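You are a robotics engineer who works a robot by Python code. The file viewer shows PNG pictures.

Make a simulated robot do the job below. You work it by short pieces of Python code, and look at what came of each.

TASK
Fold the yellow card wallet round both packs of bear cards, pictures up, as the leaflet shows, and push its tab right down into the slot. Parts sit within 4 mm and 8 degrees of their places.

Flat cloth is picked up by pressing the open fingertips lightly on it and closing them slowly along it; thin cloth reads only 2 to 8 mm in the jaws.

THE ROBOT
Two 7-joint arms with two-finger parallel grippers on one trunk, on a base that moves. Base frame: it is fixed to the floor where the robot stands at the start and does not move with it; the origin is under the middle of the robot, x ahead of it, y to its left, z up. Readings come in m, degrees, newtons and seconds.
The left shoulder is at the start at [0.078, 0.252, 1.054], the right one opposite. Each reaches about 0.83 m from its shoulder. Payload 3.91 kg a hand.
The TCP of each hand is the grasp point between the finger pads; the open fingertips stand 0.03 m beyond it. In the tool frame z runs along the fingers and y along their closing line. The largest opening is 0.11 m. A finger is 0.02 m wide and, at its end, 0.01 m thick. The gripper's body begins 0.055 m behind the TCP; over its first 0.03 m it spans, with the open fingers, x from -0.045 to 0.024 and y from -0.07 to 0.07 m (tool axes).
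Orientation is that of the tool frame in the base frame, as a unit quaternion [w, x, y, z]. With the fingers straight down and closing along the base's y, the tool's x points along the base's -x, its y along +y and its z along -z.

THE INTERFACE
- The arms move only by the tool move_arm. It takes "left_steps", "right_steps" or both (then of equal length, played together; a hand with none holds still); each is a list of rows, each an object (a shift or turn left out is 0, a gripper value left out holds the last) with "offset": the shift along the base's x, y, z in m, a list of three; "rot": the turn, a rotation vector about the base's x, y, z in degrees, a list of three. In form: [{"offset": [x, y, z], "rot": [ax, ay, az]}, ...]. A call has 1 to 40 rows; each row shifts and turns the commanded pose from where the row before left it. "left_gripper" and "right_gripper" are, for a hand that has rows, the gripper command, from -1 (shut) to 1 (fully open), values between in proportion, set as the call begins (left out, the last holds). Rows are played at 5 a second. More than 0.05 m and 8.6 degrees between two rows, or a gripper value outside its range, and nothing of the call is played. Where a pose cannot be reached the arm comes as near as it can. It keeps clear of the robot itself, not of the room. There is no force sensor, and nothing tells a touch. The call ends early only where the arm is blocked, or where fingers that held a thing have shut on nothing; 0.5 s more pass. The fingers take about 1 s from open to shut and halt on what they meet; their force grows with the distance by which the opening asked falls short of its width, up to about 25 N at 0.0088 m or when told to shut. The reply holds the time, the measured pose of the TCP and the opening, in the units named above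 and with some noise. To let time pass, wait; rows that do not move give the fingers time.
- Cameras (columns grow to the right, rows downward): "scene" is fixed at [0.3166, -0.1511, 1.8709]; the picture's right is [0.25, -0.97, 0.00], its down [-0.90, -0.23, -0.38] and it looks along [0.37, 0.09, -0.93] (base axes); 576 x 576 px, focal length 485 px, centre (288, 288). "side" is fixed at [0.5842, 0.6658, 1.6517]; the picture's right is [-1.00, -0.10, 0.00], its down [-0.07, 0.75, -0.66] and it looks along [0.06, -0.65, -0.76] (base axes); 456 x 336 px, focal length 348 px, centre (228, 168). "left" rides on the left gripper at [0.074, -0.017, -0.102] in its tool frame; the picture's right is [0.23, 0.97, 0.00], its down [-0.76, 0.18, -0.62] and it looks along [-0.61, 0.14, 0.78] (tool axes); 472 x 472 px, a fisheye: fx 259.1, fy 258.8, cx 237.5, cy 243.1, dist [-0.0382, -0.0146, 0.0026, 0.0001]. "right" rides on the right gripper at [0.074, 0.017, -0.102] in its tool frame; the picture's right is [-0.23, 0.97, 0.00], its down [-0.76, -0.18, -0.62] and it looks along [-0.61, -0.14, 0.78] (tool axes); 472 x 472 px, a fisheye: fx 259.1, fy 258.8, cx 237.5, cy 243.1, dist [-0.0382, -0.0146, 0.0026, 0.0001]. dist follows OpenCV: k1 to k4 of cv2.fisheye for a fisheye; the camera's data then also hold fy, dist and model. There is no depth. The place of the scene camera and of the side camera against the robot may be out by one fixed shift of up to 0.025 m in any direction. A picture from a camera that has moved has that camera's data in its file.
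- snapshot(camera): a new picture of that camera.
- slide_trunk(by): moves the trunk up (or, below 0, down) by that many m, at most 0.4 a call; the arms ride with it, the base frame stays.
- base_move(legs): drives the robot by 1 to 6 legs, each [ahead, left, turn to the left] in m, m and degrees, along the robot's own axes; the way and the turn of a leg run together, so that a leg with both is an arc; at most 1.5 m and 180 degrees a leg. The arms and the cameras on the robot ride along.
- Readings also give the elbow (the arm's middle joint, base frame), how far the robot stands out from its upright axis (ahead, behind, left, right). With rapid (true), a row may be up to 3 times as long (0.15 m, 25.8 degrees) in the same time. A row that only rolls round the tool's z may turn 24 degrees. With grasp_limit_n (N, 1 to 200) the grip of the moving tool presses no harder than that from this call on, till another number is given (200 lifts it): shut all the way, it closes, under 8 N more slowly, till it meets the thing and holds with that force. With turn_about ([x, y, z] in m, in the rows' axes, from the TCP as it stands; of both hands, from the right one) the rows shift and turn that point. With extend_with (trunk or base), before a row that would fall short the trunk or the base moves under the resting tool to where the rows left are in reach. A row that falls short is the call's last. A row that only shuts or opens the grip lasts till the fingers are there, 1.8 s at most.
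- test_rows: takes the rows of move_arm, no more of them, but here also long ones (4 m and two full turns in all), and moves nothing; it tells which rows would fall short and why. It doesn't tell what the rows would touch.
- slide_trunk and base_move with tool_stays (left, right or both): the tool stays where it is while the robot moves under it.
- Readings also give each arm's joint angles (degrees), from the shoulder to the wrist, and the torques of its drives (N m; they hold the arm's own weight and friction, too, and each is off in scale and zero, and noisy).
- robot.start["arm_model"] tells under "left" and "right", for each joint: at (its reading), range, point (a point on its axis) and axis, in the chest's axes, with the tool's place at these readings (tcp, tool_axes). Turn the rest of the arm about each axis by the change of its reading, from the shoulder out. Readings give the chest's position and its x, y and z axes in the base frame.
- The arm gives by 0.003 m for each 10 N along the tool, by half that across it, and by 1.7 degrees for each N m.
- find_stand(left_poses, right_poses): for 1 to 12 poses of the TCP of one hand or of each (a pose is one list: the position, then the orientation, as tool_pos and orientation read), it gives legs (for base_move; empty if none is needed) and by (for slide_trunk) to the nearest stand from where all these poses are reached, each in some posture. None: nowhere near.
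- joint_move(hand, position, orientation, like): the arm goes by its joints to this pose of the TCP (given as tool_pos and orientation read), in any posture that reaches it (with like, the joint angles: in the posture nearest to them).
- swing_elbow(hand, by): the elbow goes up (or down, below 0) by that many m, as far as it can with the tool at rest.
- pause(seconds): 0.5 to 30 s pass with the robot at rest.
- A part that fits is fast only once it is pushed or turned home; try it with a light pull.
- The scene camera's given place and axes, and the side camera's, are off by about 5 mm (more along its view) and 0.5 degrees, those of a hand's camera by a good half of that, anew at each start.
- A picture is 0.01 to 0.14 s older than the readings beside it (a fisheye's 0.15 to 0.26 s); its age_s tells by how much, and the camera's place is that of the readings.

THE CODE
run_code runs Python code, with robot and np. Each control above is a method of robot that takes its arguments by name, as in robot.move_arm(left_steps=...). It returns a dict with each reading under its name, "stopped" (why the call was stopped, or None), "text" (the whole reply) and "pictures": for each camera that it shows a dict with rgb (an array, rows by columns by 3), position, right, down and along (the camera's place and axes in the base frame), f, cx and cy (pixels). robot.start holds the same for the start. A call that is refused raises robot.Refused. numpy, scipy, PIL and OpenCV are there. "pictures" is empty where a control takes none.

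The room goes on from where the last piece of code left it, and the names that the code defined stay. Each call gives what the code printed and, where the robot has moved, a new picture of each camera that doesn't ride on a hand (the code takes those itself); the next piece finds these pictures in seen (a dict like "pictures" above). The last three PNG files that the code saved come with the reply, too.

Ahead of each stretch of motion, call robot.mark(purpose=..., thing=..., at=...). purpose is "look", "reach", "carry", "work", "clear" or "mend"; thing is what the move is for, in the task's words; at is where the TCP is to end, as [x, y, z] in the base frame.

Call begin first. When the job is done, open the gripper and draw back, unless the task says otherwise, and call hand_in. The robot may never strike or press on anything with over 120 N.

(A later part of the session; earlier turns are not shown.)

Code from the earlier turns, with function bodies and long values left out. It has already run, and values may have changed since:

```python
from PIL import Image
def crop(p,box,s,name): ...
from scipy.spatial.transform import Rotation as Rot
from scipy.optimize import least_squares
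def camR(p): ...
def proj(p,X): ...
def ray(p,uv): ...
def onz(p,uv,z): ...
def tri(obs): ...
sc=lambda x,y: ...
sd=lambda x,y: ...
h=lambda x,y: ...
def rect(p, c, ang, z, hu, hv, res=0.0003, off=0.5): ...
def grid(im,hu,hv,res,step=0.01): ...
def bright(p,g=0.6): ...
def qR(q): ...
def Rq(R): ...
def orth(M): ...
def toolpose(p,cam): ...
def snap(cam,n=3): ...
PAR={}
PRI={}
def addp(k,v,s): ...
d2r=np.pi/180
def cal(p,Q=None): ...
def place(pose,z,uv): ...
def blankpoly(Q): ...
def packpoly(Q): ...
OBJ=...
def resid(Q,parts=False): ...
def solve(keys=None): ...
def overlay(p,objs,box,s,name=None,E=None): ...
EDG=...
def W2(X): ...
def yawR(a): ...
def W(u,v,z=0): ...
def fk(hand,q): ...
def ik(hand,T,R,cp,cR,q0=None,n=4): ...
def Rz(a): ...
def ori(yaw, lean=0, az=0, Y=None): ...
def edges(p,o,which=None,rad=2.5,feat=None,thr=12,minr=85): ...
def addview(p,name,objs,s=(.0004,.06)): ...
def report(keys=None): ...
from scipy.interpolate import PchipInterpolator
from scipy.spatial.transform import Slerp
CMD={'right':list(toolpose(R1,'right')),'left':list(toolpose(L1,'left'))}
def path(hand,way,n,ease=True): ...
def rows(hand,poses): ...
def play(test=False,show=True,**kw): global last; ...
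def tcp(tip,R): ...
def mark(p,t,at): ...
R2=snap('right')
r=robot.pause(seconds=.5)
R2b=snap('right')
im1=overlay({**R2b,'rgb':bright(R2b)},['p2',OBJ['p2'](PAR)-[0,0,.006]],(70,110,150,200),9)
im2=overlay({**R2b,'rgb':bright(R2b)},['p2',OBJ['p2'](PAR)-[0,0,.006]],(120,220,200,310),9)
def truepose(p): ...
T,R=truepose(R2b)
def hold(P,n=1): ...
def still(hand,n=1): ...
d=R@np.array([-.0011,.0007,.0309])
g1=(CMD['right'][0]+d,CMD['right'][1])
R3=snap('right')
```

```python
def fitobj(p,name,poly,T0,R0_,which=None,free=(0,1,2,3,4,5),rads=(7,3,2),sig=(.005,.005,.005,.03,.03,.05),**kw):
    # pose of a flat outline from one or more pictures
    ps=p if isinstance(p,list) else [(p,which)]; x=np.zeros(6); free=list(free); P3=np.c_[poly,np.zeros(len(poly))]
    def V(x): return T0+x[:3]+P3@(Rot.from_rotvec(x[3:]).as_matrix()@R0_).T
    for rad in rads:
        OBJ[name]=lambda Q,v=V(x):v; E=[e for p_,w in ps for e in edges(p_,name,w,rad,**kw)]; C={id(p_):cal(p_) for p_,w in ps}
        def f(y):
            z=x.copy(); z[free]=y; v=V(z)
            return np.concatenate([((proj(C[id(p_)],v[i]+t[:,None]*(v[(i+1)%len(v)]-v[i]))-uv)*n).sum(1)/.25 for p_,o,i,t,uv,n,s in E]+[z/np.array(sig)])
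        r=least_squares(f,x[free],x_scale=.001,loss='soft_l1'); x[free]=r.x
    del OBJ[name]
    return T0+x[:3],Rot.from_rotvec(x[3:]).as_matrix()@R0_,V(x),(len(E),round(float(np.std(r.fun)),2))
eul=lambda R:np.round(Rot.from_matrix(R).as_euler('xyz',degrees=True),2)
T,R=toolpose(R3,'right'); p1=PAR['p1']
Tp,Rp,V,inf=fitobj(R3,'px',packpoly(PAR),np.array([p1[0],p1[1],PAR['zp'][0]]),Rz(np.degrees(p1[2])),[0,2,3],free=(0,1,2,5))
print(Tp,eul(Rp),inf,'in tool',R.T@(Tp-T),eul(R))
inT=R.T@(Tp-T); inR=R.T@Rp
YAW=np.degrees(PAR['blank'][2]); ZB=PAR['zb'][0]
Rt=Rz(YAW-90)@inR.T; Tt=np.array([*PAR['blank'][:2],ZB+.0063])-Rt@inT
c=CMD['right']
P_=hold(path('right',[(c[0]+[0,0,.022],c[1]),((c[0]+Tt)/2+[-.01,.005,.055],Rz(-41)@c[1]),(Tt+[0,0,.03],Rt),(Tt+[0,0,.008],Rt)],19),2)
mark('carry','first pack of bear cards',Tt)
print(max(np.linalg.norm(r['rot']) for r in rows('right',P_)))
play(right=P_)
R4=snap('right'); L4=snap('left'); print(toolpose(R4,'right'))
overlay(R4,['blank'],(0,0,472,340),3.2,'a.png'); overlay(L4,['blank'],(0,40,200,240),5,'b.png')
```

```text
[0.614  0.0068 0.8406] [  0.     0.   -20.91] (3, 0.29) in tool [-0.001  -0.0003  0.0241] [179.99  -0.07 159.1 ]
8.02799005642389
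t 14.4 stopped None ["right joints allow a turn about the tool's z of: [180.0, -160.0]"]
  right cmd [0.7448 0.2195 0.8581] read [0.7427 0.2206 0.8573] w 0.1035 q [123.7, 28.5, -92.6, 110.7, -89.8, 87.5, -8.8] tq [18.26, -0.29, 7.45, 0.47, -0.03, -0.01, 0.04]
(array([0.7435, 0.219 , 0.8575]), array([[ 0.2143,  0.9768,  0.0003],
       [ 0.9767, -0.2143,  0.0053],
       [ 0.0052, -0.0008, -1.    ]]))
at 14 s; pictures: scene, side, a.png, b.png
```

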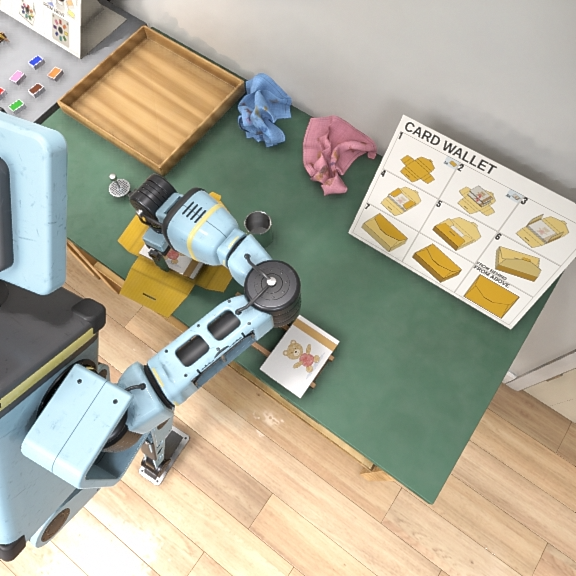

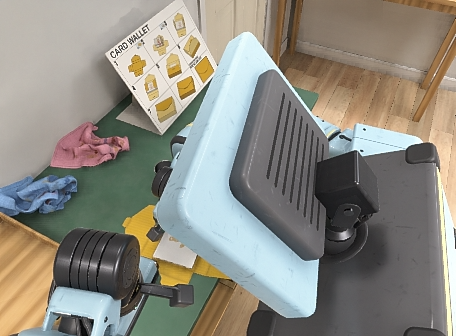

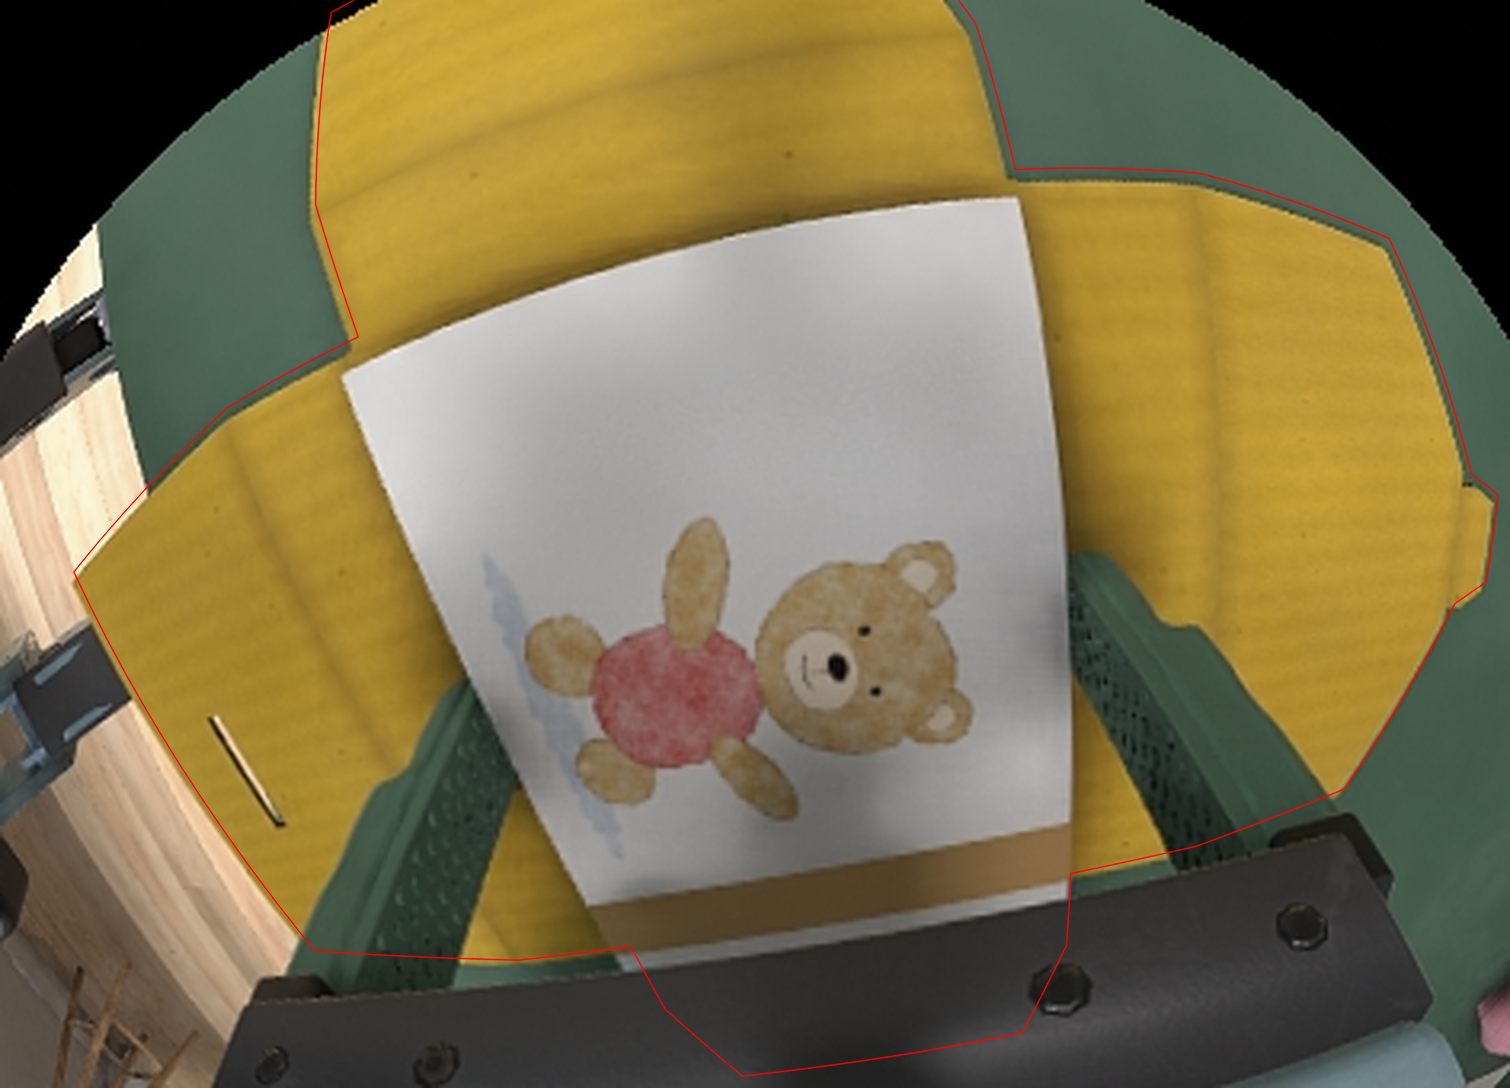

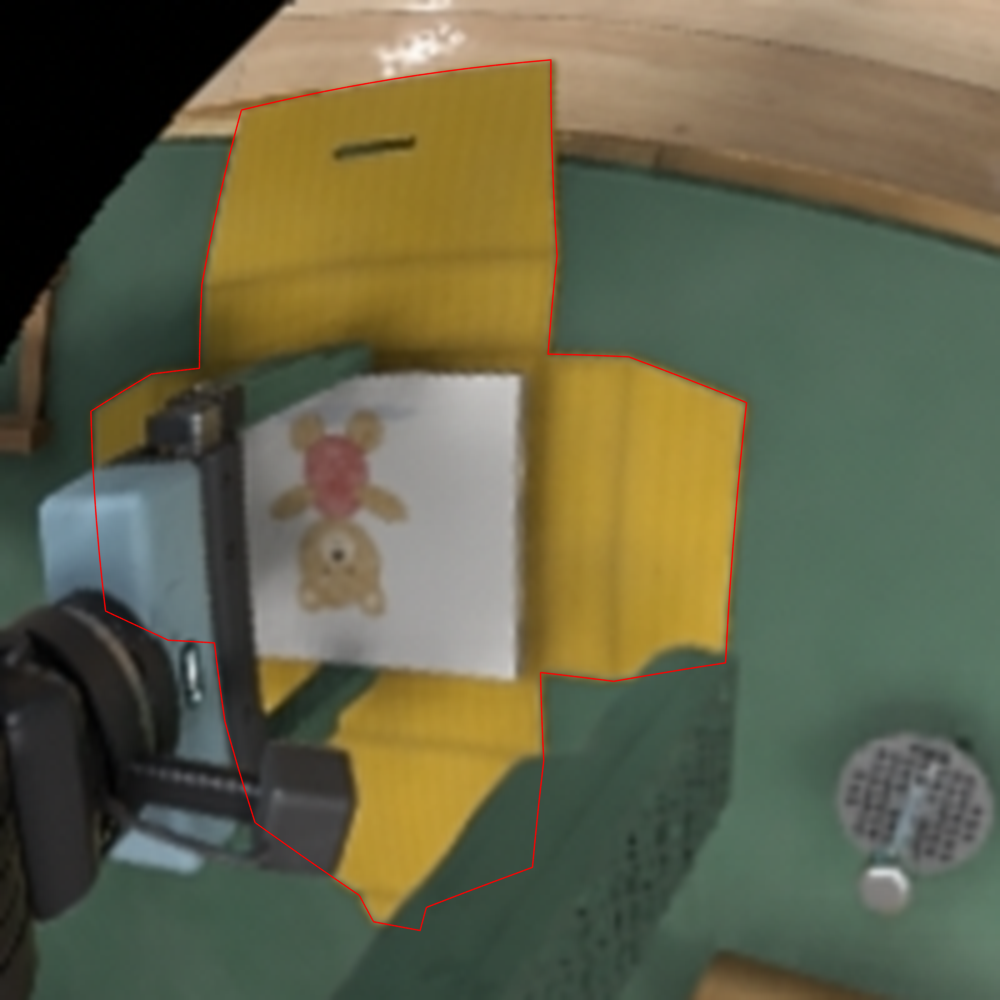

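```python
addview(R3,'R3',[('p2',[2,3],5),('blank',[22,21,20,19],4)],s=(.0008,.1))
addview(R4,'R4',[('blank',[0,1,2,3,5,6,7,8,9,10,11,12,13,15,21,22,23],6)],s=(.0008,.1))
for k in('R0','L0','R2'): PRI[k][1][:]=[.0008]*3+[.1*d2r]*3
report()
T,R=truepose(R4)
Tp,Rp,V,inf=fitobj(R4,'px',packpoly(PAR),T+R@inT,R@inR,[0,2,3],free=(0,1,2,5))
print(Tp,eul(Rp),inf,'in tool',R.T@(Tp-T),'in wallet',W2(Tp),'height',Tp[2]-PAR['zb'][0],np.degrees(PAR['blank'][2]))
overlay(R4,['blank',V],(0,0,472,340),3.2,'a.png',EDG)
```

```text
shift [  0.6 -11.5 -24.2] +- [3.4 3.7 4.6]
scene [ 1.   1.5  2.6  6.   8.1 -0.6] +- [3.4 3.3 4.4 2.1 2.8 1.5]
side [-0.8  0.3 -0.2  5.   0.7 -2.4] +- [3.2 3.4 4.6 2.3 2.2 1.7]
left [-1.2 -0.5  3.8  5.3  2.1  0.8] +- [0.3 0.4 0.6 1.7 1.7 1.5]
right [-1.6 -2.2  6.1  5.5  2.6 -3.6] +- [0.2 0.4 0.5 1.2 1.3 1.2]
fing [ 9.4 29.8] +- [0.1 0.5]
blank [ 743.3  218.  -218.4] +- [0.5 0.5 1.4]
zb [820.2] +- [0.8]
bd [ 56.5  77.2  55.4 105.5 145.3  43.4  87.4 153.2  65.   89.9 136.1  69.3 163.2  18.  176.2  12.2] +- [2.  0.1 0.1 0.4 0.2 0.1 0.6 0.3 0.2 0.9 0.3 0.2 0.5 0.6 0.4 0.5]
p1 [ 614.1    8.5 -365.4] +- [0.5 0.5 2. ]
p2 [ 565.7 -118.1 -365.9] +- [0.5 0.6 2.2]
zp [841.3] +- [0.8]
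pd [73.  52.1] +- [0.2 0.1]
tb [1.] +- [1.]
tp [1.2] +- [0.4]
R0 [ 0.   0.1  0.4 -0.5 -0.1  0.1] +- [0.6 0.6 0.6 1.4 1.2 1. ]
L0 [-0.2  0.5  0.3  1.2  0.9  1.1] +- [0.6 0.7 0.6 1.5 1.4 1.4]
R1 [-1.2 -0.8 -0.5 -0.4  0.7 -0.7] +- [0.6 0.5 0.5 1.  0.9 0.8]
L1 [-0.7  0.8 -1.1 -0.  -0.2  0.3] +- [0.7 0.7 0.8 1.  1.  1. ]
R2 [-0.9 -1.1 -0.2  0.6  0.4  1.2] +- [0.5 0.5 0.4 1.4 1.2 1. ]
R3 [ 0.2 -0.1 -0.1 -0.9 -0.2 -0.9] +- [0.6 0.5 0.4 1.5 1.5 1.2]
R4 [ 0.5 -1.2 -0.8  0.8 -1.2  0.2] +- [0.5 0.6 0.4 1.3 1.1 1. ]
edge rms 0.5792974564400749
[0.7442 0.2193 0.8336] [  -0.02    0.18 -102.36] (3, 0.12) in tool [-0.0008 -0.0003  0.0239] in wallet [0.0006 0.0015 0.0156] height 0.013484536174992123 -12.510934900796768
at 14 s; pictures: a.png
```

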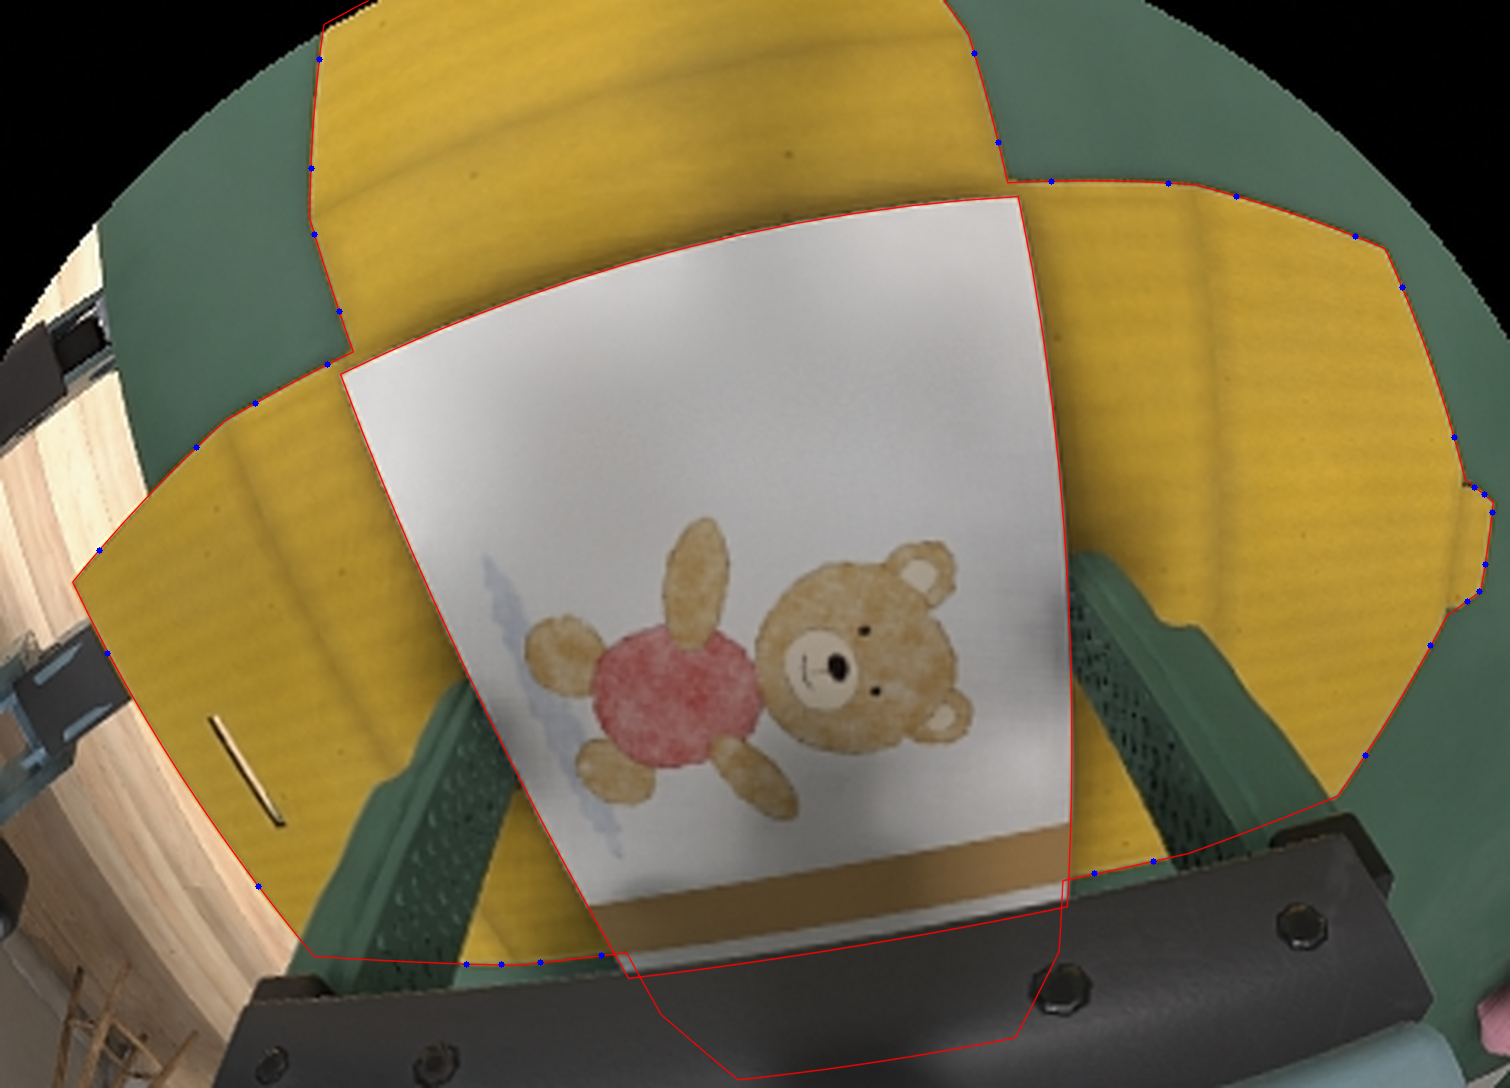

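```python
YAW=np.degrees(PAR['blank'][2]); ZB=PAR['zb'][0]; RW=Rz(YAW)
def W(u,v,z=0): return place(PAR['blank'],ZB+z,[u,v])[0]      # z from the blank's top face
def W2(X): return (np.array(X)-W(0,0))@Rz(np.degrees(PAR['blank'][2]))
def relpack(p):
    Tb,Rb,Vb,i1=fitobj(p,'blankx',blankpoly(PAR),W(0,0),RW,[0,1,2,3,5,6,7,8,9,11,13,15,21,22,23],sig=(.005,.005,.005,.003,.003,.05))
    T,R=toolpose(p,'right'); Tp,Rp,V,i2=fitobj(p,'px',packpoly(PAR),T+R@inT,R@inR,[0,2,3],free=(0,1,2,5))
    print('pack in blank',np.round(Rb.T@(Tp-Tb)*1000,1),eul(Rb.T@Rp),i1,i2,'blank seen at',np.round(W2(Tb)*1000,1),'tip',np.round(Rb.T@(T+R[:,2]*.03-Tb)*1000,1),'T',T)
    return Rb.T@(Tp-Tb),eul(Rb.T@Rp)
c=CMD['right']; t=(c[0]+RW@[-.0006,-.0015,-.007],Rz(-.15)@c[1])
mark('carry','first pack of bear cards',t[0])
play(right=hold(path('right',[t],3),1))
R5=snap('right'); relpack(R5)
```

```text
t 15.3 stopped None ["right joints allow a turn about the tool's z of: [180.0, -160.0]"]
  right cmd [0.7439 0.2182 0.8511] read [0.7445 0.2197 0.8514] w 0.1035 q [123.2, 28.9, -92.9, 110.9, -90.5, 87.1, -8.5] tq [16.32, -0.07, 6.09, 0.73, -0.14, 0.18, 0.08]
pack in blank [0.3 0.2 8.8] [  0.01   0.13 -90.28] (13, 0.5) (3, 0.16) blank seen at [ 0.3 -1.7 -0.3] tip [0.6 1.  2.6] T [0.744  0.2171 0.8525]
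at 15 s; pictures: scene, side
```

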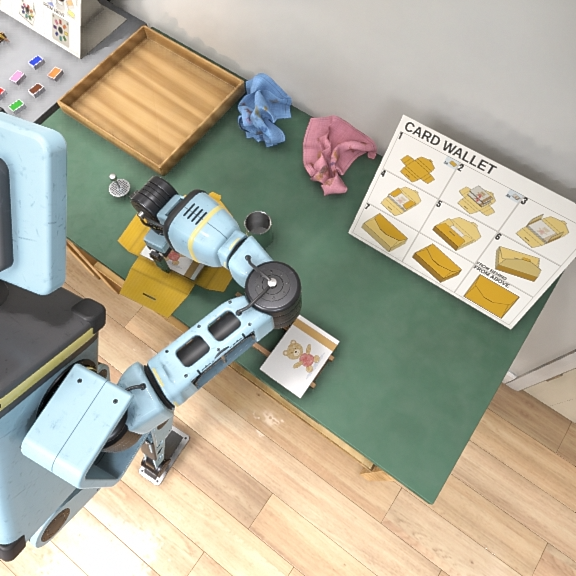

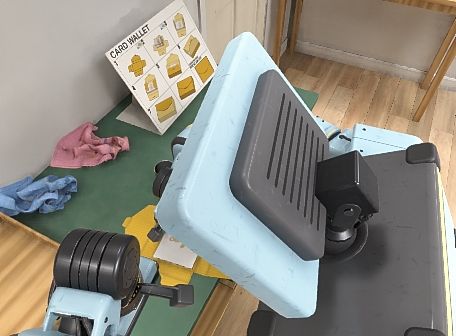

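```python
mark('clear','first pack of bear cards',CMD['right'][0])
play(right=still('right'),right_gripper=1)
R6=snap('right'); relpack(R6)
L6=snap('left'); crop(L6,(20,80,160,210),8,'a.png')
```

```text
t 15.9 stopped None ["right joints allow a turn about the tool's z of: [180.0, -160.0]"]
  right cmd [0.7439 0.2182 0.8511] read [0.745  0.2195 0.8514] w 0.1094 q [123.2, 28.8, -92.9, 110.8, -90.5, 87.1, -8.5] tq [15.82, -0.64, 5.7, 0.9, 0.07, 0.03, 0.08]
pack in blank [0.7 0.2 6.9] [  0.02   0.15 -90.26] (14, 0.57) (3, 0.54) blank seen at [ 0.  -1.7 -0.4] tip [1.3 0.9 2.6] T [0.7445 0.2169 0.8524]
at 16 s; pictures: scene, side, a.png
```

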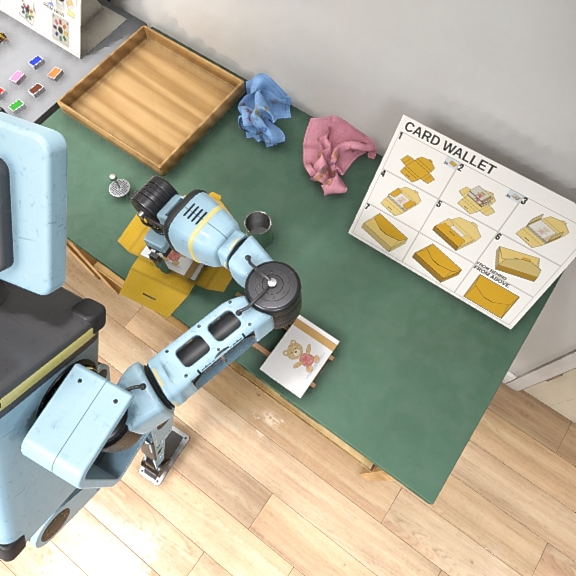

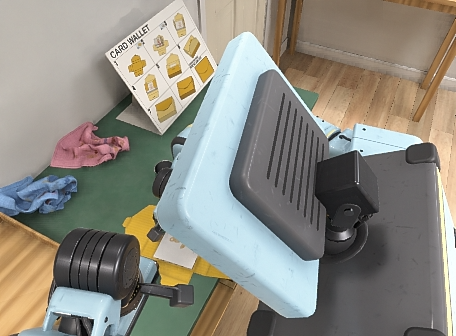

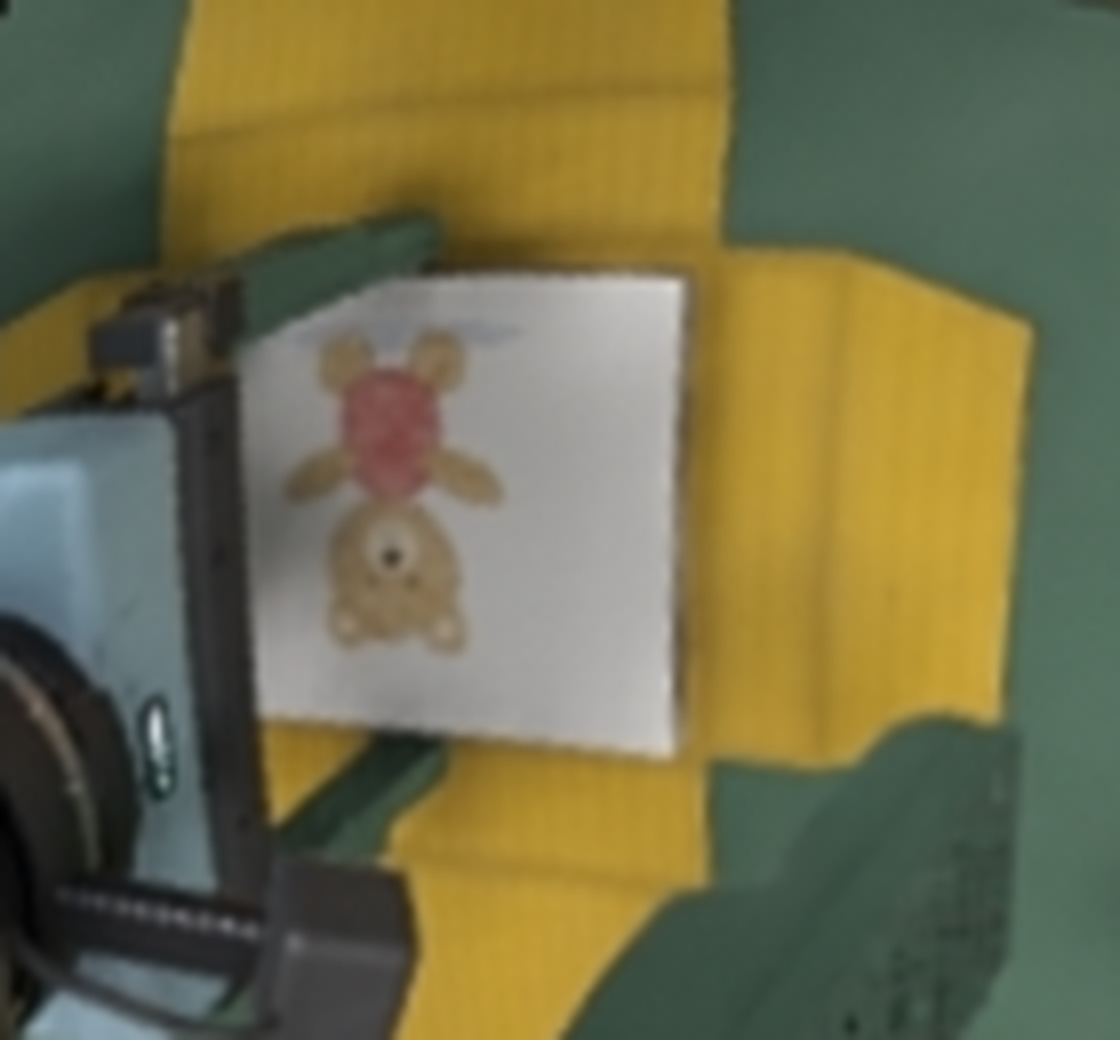

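```python
p2=PAR['p2']; Rg=yawR(np.degrees(p2[2])); tgt=tcp([p2[0],p2[1],PAR['zp'][0]+.008],Rg); c=CMD['right']
P_=hold(path('right',[(c[0]+[0,0,.025],c[1]),((c[0]+tgt[0])/2+[0,0,.06],Rz(41)@c[1]),(tgt[0]+[0,0,.02],Rg),tgt],19),2)
mark('reach','second pack of bear cards',tgt[0]-[0,0,.013])
play(right=P_)
R7=snap('right'); T,R=toolpose(R7,'right')
Tp,Rp,V,inf=fitobj(R7,'px',packpoly(PAR),np.array([p2[0],p2[1],PAR['zp'][0]]),Rz(np.degrees(p2[2])),free=(0,1,2,5))
print(T,Tp,eul(Rp),inf,'in tool',R.T@(Tp-T),eul(R))
overlay(R7,[V],(0,0,472,340),2.5,'a.png')
```

```text
t 20.4 stopped None ["right joints allow a turn about the tool's z of: [310.0, -30.0]"]
  right cmd [ 0.5657 -0.1181  0.8793] read [ 0.5641 -0.1187  0.877 ] w 0.1101 q [119.7, 95.0, -84.5, 125.6, -88.2, 91.8, -141.7] tq [6.05, 0.39, 6.6, 0.02, -0.17, -0.04, 0.0]
[ 0.5654 -0.1184  0.8785] [ 0.5677 -0.1178  0.8412] [  0.    0.  -20.5] (4, 0.29) in tool [-0.002   0.0012  0.0373] [179.81  -0.03 159.08]
at 20 s; pictures: scene, side, a.png
```

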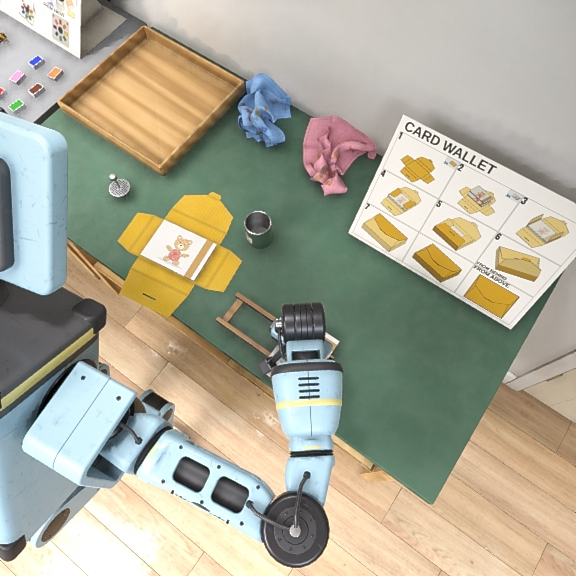

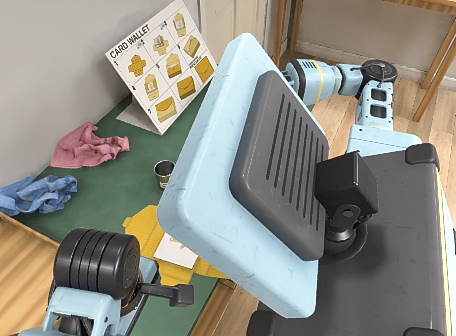

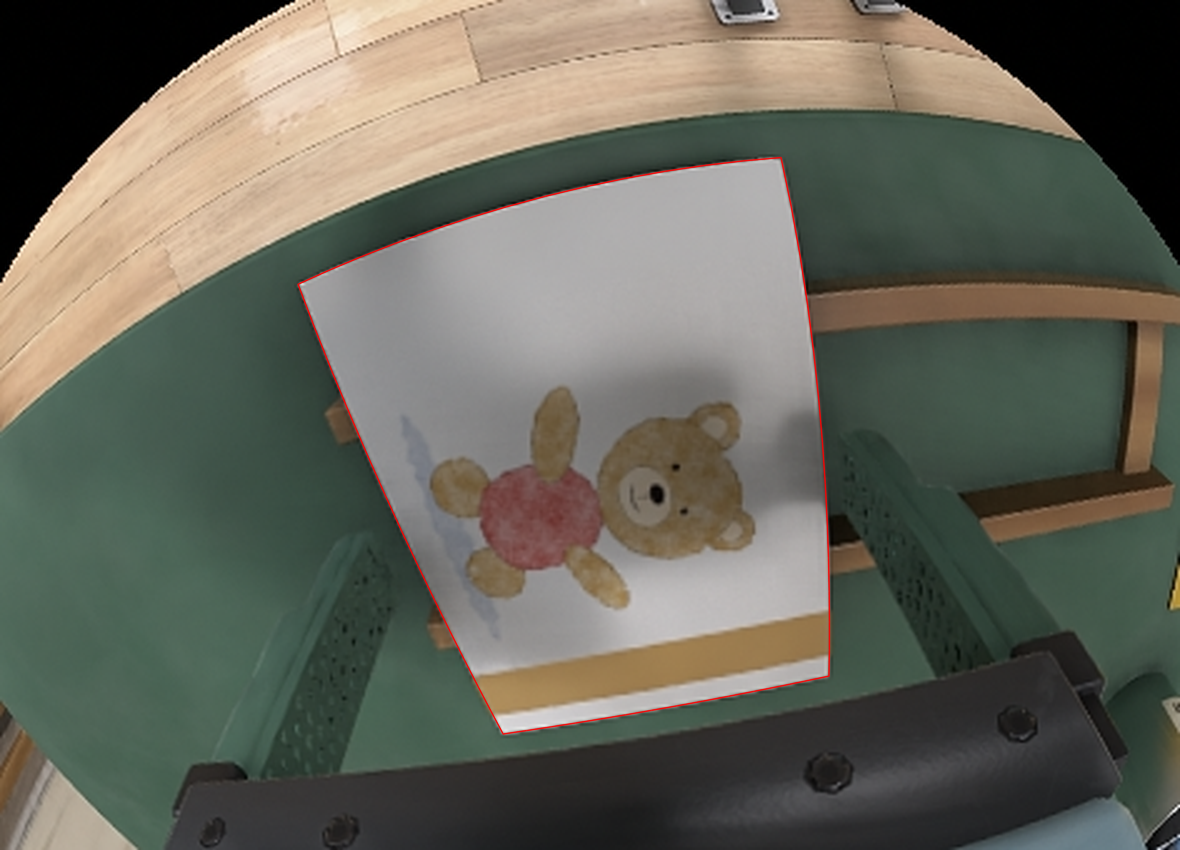

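```python
g=(CMD['right'][0]+R@np.array([-.002,.0012,.0113]),Rz(.4)@CMD['right'][1])
mark('reach','second pack of bear cards',g[0])
play(right=path('right',[g],3))
play(right=still('right'),right_gripper=-1,grasp_limit_n=12)
R8=snap('right'); T,R=toolpose(R8,'right')
Tp,Rp,V,inf=fitobj(R8,'px',packpoly(PAR),Tp,Rp,[0,2,3],free=(0,1,2,5))
inT=R.T@(Tp-T); inR=R.T@Rp; print(T,Tp,eul(Rp),inf,'in tool',inT)
overlay(R8,[V],(0,0,472,340),2.5,'a.png')
```

```text
t 21.2 stopped None ["right joints allow a turn about the tool's z of: [310.0, -30.0]"]
  right cmd [ 0.568  -0.1176  0.868 ] read [ 0.5656 -0.1164  0.8654] w 0.1101 q [118.4, 94.4, -85.4, 125.5, -89.4, 90.0, -141.4] tq [6.56, 0.63, 6.61, 0.59, -0.14, -0.02, 0.06]
t 22.2 stopped None ["right joints allow a turn about the tool's z of: [310.0, -30.0]"]
  right cmd [ 0.568  -0.1176  0.868 ] read [ 0.5656 -0.1164  0.8655] w 0.1035 q [118.4, 94.4, -85.4, 125.5, -89.4, 90.0, -141.3] tq [6.64, 0.51, 6.59, 0.65, -0.1, 0.02, 0.07]
[ 0.5674 -0.1177  0.8668] [ 0.5672 -0.1178  0.8411] [  0.    0.  -20.9] (3, 0.31) in tool [ 0.0001 -0.0002  0.0258]
at 22 s; pictures: scene, side, a.png
```

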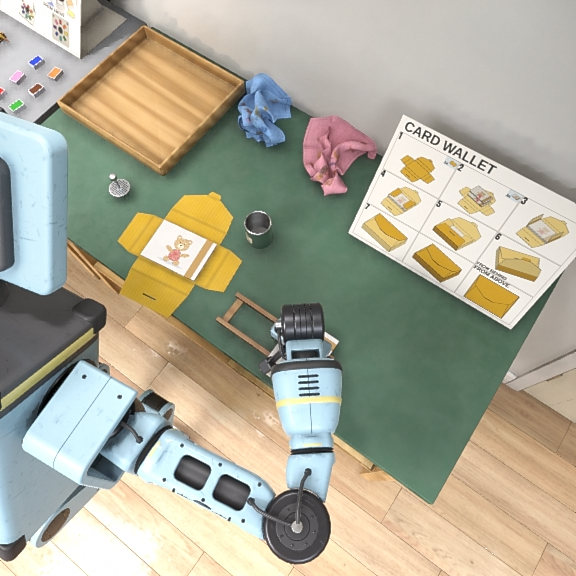

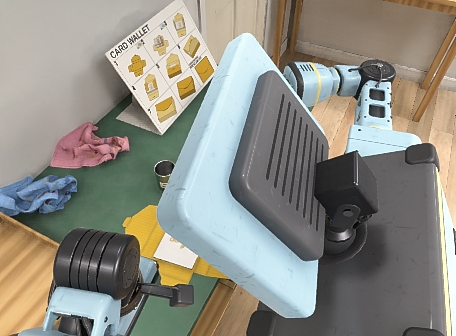

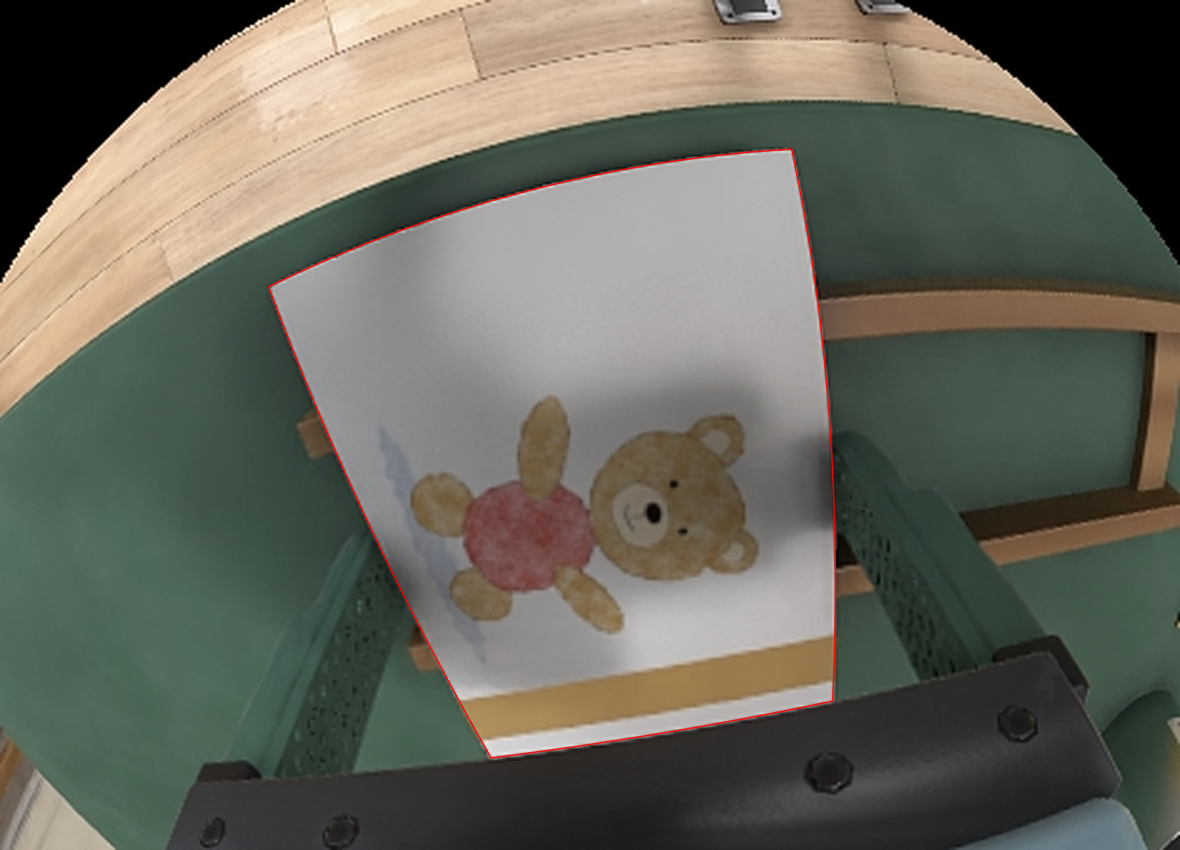

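```python
Rt=Rz(YAW-90)@inR.T; Tt=W(0.0003,-.0008,.0136)-Rt@inT; c=CMD['right']
P_=hold(path('right',[(c[0]+[0,0,.022],c[1]),((c[0]+Tt)/2+[-.01,.005,.055],Rz(-41)@c[1]),(Tt+[0,0,.028],Rt),(Tt+[0,0,.005],Rt)],20),2)
mark('carry','second pack of bear cards',Tt)
play(right=P_)
R9=snap('right'); e,a=relpack(R9)
crop(R9,(0,0,472,340),2.5,'a.png')
```

```text
t 26.7 stopped None ["right joints allow a turn about the tool's z of: [180.0, -160.0]"]
  right cmd [0.7435 0.217  0.8645] read [0.7422 0.2172 0.8633] w 0.1034 q [124.7, 29.1, -92.3, 111.3, -88.8, 87.9, -8.8] tq [17.54, 0.22, 7.37, 0.68, -0.14, 0.01, 0.09]
pack in blank [-0.1 -0.8 18.8] [ -0.17   0.19 -89.98] (13, 0.47) (3, 0.28) blank seen at [-0.8 -1.   0.2] tip [ 0.1 -0.9 14.7] T [0.7423 0.2161 0.865 ]
at 27 s; pictures: scene, side, a.png
```

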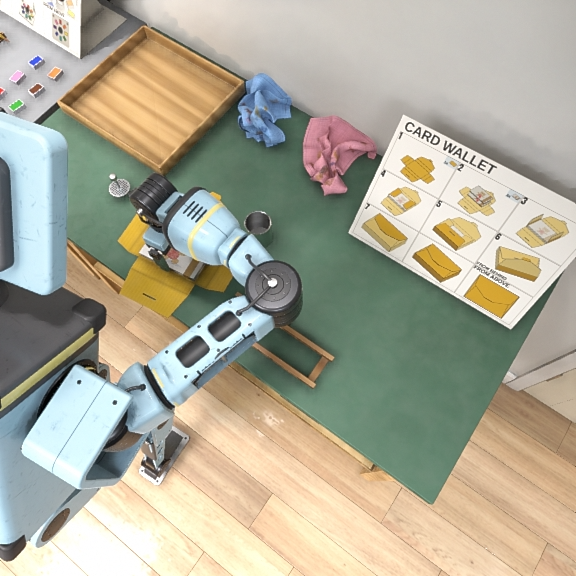

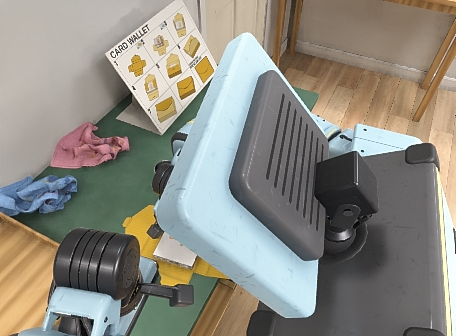

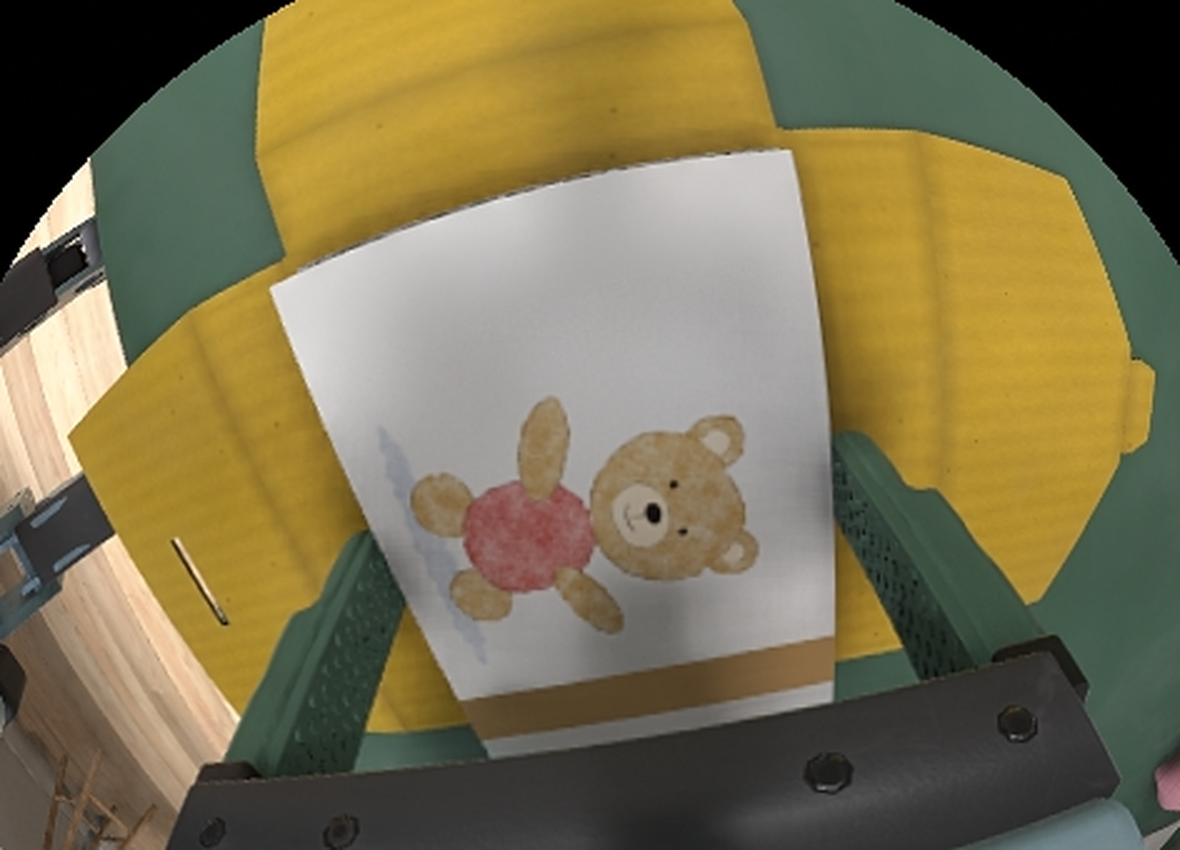

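```python
c=CMD['right']; t=(c[0]+RW@[0,.0006,-.005],c[1])
mark('carry','second pack of bear cards',t[0])
play(right=hold(path('right',[t],3),1))
R10=snap('right'); e,a=relpack(R10)
if np.abs(e[:2]).max()<.0015:
    mark('clear','second pack of bear cards',CMD['right'][0])
    play(right=still('right'),right_gripper=1)
    R11=snap('right'); relpack(R11)
    L6=snap('left'); crop(L6,(20,80,160,210),6,'a.png')
```

```text
t 27.7 stopped None ["right joints allow a turn about the tool's z of: [180.0, -160.0]"]
  right cmd [0.7437 0.2176 0.8595] read [0.7419 0.2165 0.8592] w 0.1034 q [124.3, 29.0, -92.7, 111.3, -89.5, 87.6, -8.5] tq [17.21, -0.47, 6.66, 0.8, -0.07, 0.04, 0.04]
pack in blank [-0.7  0.1 14.2] [ -0.15   0.1  -89.97] (13, 0.43) (3, 0.24) blank seen at [-1.   0.  -0.6] tip [-0.4  0.  10. ] T [0.7418 0.2183 0.8596]
t 28.2 stopped None ["right joints allow a turn about the tool's z of: [180.0, -160.0]"]
  right cmd [0.7437 0.2176 0.8595] read [0.7413 0.2162 0.859 ] w 0.1101 q [124.2, 29.0, -92.8, 111.3, -89.7, 87.6, -8.4] tq [16.91, 0.0, 7.51, 0.24, -0.04, -0.08, 0.0]
pack in blank [-0.6  0.1 13.9] [  0.08  -0.05 -90.03] (14, 0.51) (3, 0.12) blank seen at [-0.2 -0.9 -0.3] tip [-0.2 -0.2  8.7] T [0.7425 0.217  0.8587]
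at 28 s; pictures: scene, side, a.png
```

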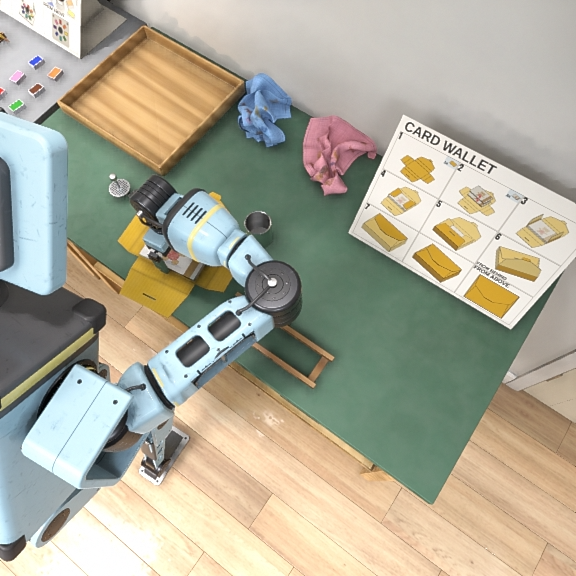

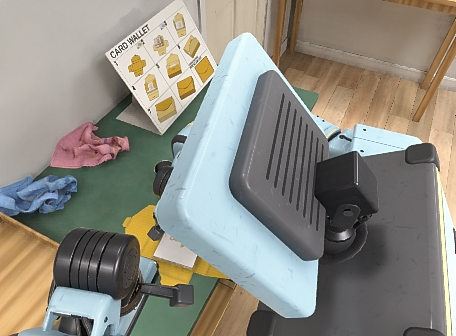

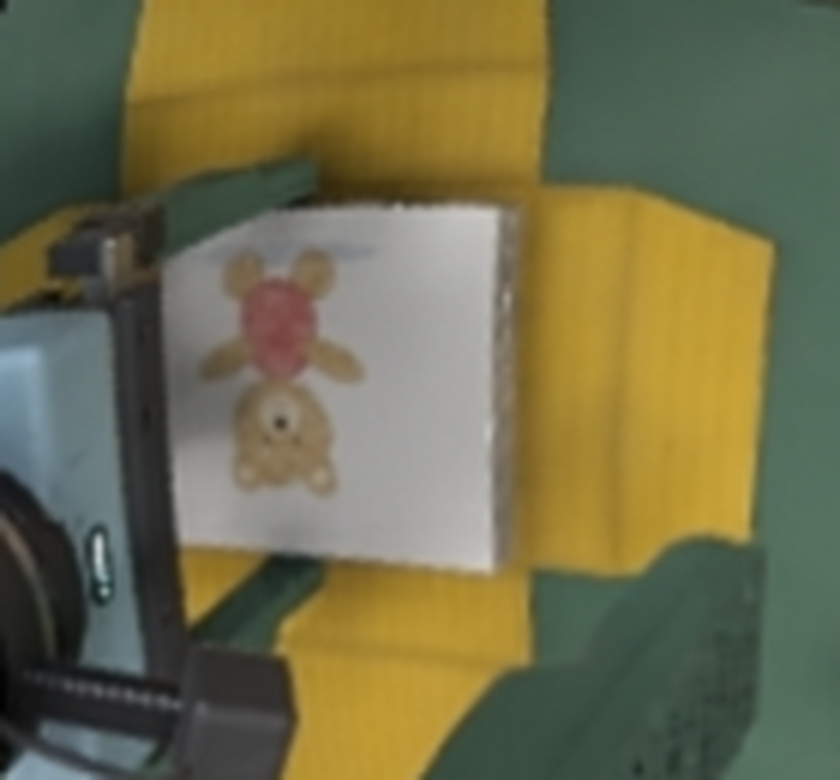

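```python
def path(hand,way,n,ease=.7,wr=.12):
    Ts=np.array([CMD[hand][0]]+[w[0] for w in way]); Rs=Rot.from_matrix([CMD[hand][1]]+[w[1] for w in way])
    ds=np.linalg.norm(np.diff(Ts,axis=0),axis=1)+wr*(Rs[1:]*Rs[:-1].inv()).magnitude()+1e-6
    s=np.r_[0,np.cumsum(ds)]/ds.sum(); s[-1]=1; t=np.linspace(0,1,n+1)[1:]
    t=np.clip(t-ease*np.sin(2*np.pi*t)/(2*np.pi),0,1)
    return list(zip(PchipInterpolator(s,Ts)(t),Slerp(s,Rs)(t).as_matrix()))
def wp(u,v,z,yaw,lean=0,az=0): return tcp(W(u/1000,v/1000,z/1000),ori(yaw,lean,az))
c=CMD['right']
PR=hold(path('right',[(c[0]+[0,0,.02],c[1]),wp(-5,-45,45,-150),wp(-8,-105,42,-215),wp(0,-135.5,20,-270),wp(0,-135.5,5,-270)],31,ease=.25,wr=.1),2)
PL=hold(path('left',[wp(-25,190,130,-55),wp(0,135.5,35,-90),wp(0,135.5,5,-90)],31,ease=.7),2)
play(test=True,right=PR,left=PL)
```

```text
left_steps 33 max 0.014963927944501288 5.483173808939359
right_steps 33 max 0.014415444640291541 7.476958469554307
every row is in reach
at 28 s; pictures: scene, side
```

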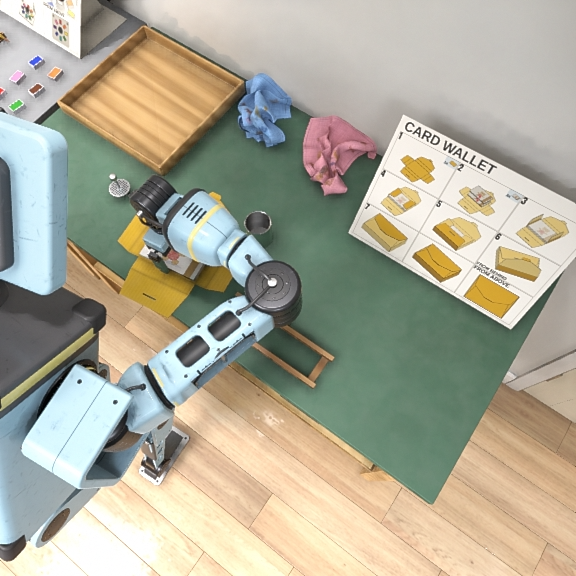

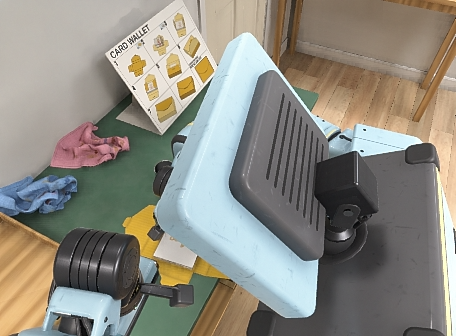

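```python
mark('reach','side flaps of the card wallet',PR[-1][0])
play(right=PR,left=PL)
R12=snap('right'); L12=snap('left')
overlay(R12,['blank'],(0,0,472,340),3,'a.png'); overlay(L12,['blank'],(0,0,472,340),3,'b.png')
def relhand(p,which,name=None):
    Tb,Rb,Vb,i1=fitobj(p,'blankx',blankpoly(PAR),W(0,0),RW,which,sig=(.005,.005,.005,.003,.003,.05))
    T,R=toolpose(p,p['cam'])
    print(p['cam'],i1,'blank seen at',np.round(W2(Tb)*1000,1),eul(RW.T@Rb),'tip',np.round(Rb.T@(T+R[:,2]*.03-Tb)*1000,1),eul(Rb.T@R),'cmd tip',np.round(W2(CMD[p['cam']][0]+CMD[p['cam']][1][:,2]*.03)*1000,1))
    return Rb.T@(T+R[:,2]*.03-Tb)
```

```text
t 34.9 stopped None ["left joints allow a turn about the tool's z of: [160.0, -170.0]", "right joints allow a turn about the tool's z of: [10.0, -320.0]"]
  left cmd [0.7727 0.3503 0.8552] read [0.7718 0.3505 0.855 ] w 0.11 q [121.4, 22.6, -89.6, 107.5, 88.9, -90.2, -4.3] tq [19.39, 0.09, 7.76, 0.18, 0.01, 0.04, 0.01]
  right cmd [0.714  0.0857 0.8552] read [0.7125 0.0852 0.8534] w 0.1101 q [128.2, 51.2, -98.2, 118.6, -88.9, 84.6, 156.4] tq [15.48, -1.13, 7.01, 0.4, -0.12, 0.06, -0.03]
at 35 s; pictures: scene, side, a.png, b.png
```

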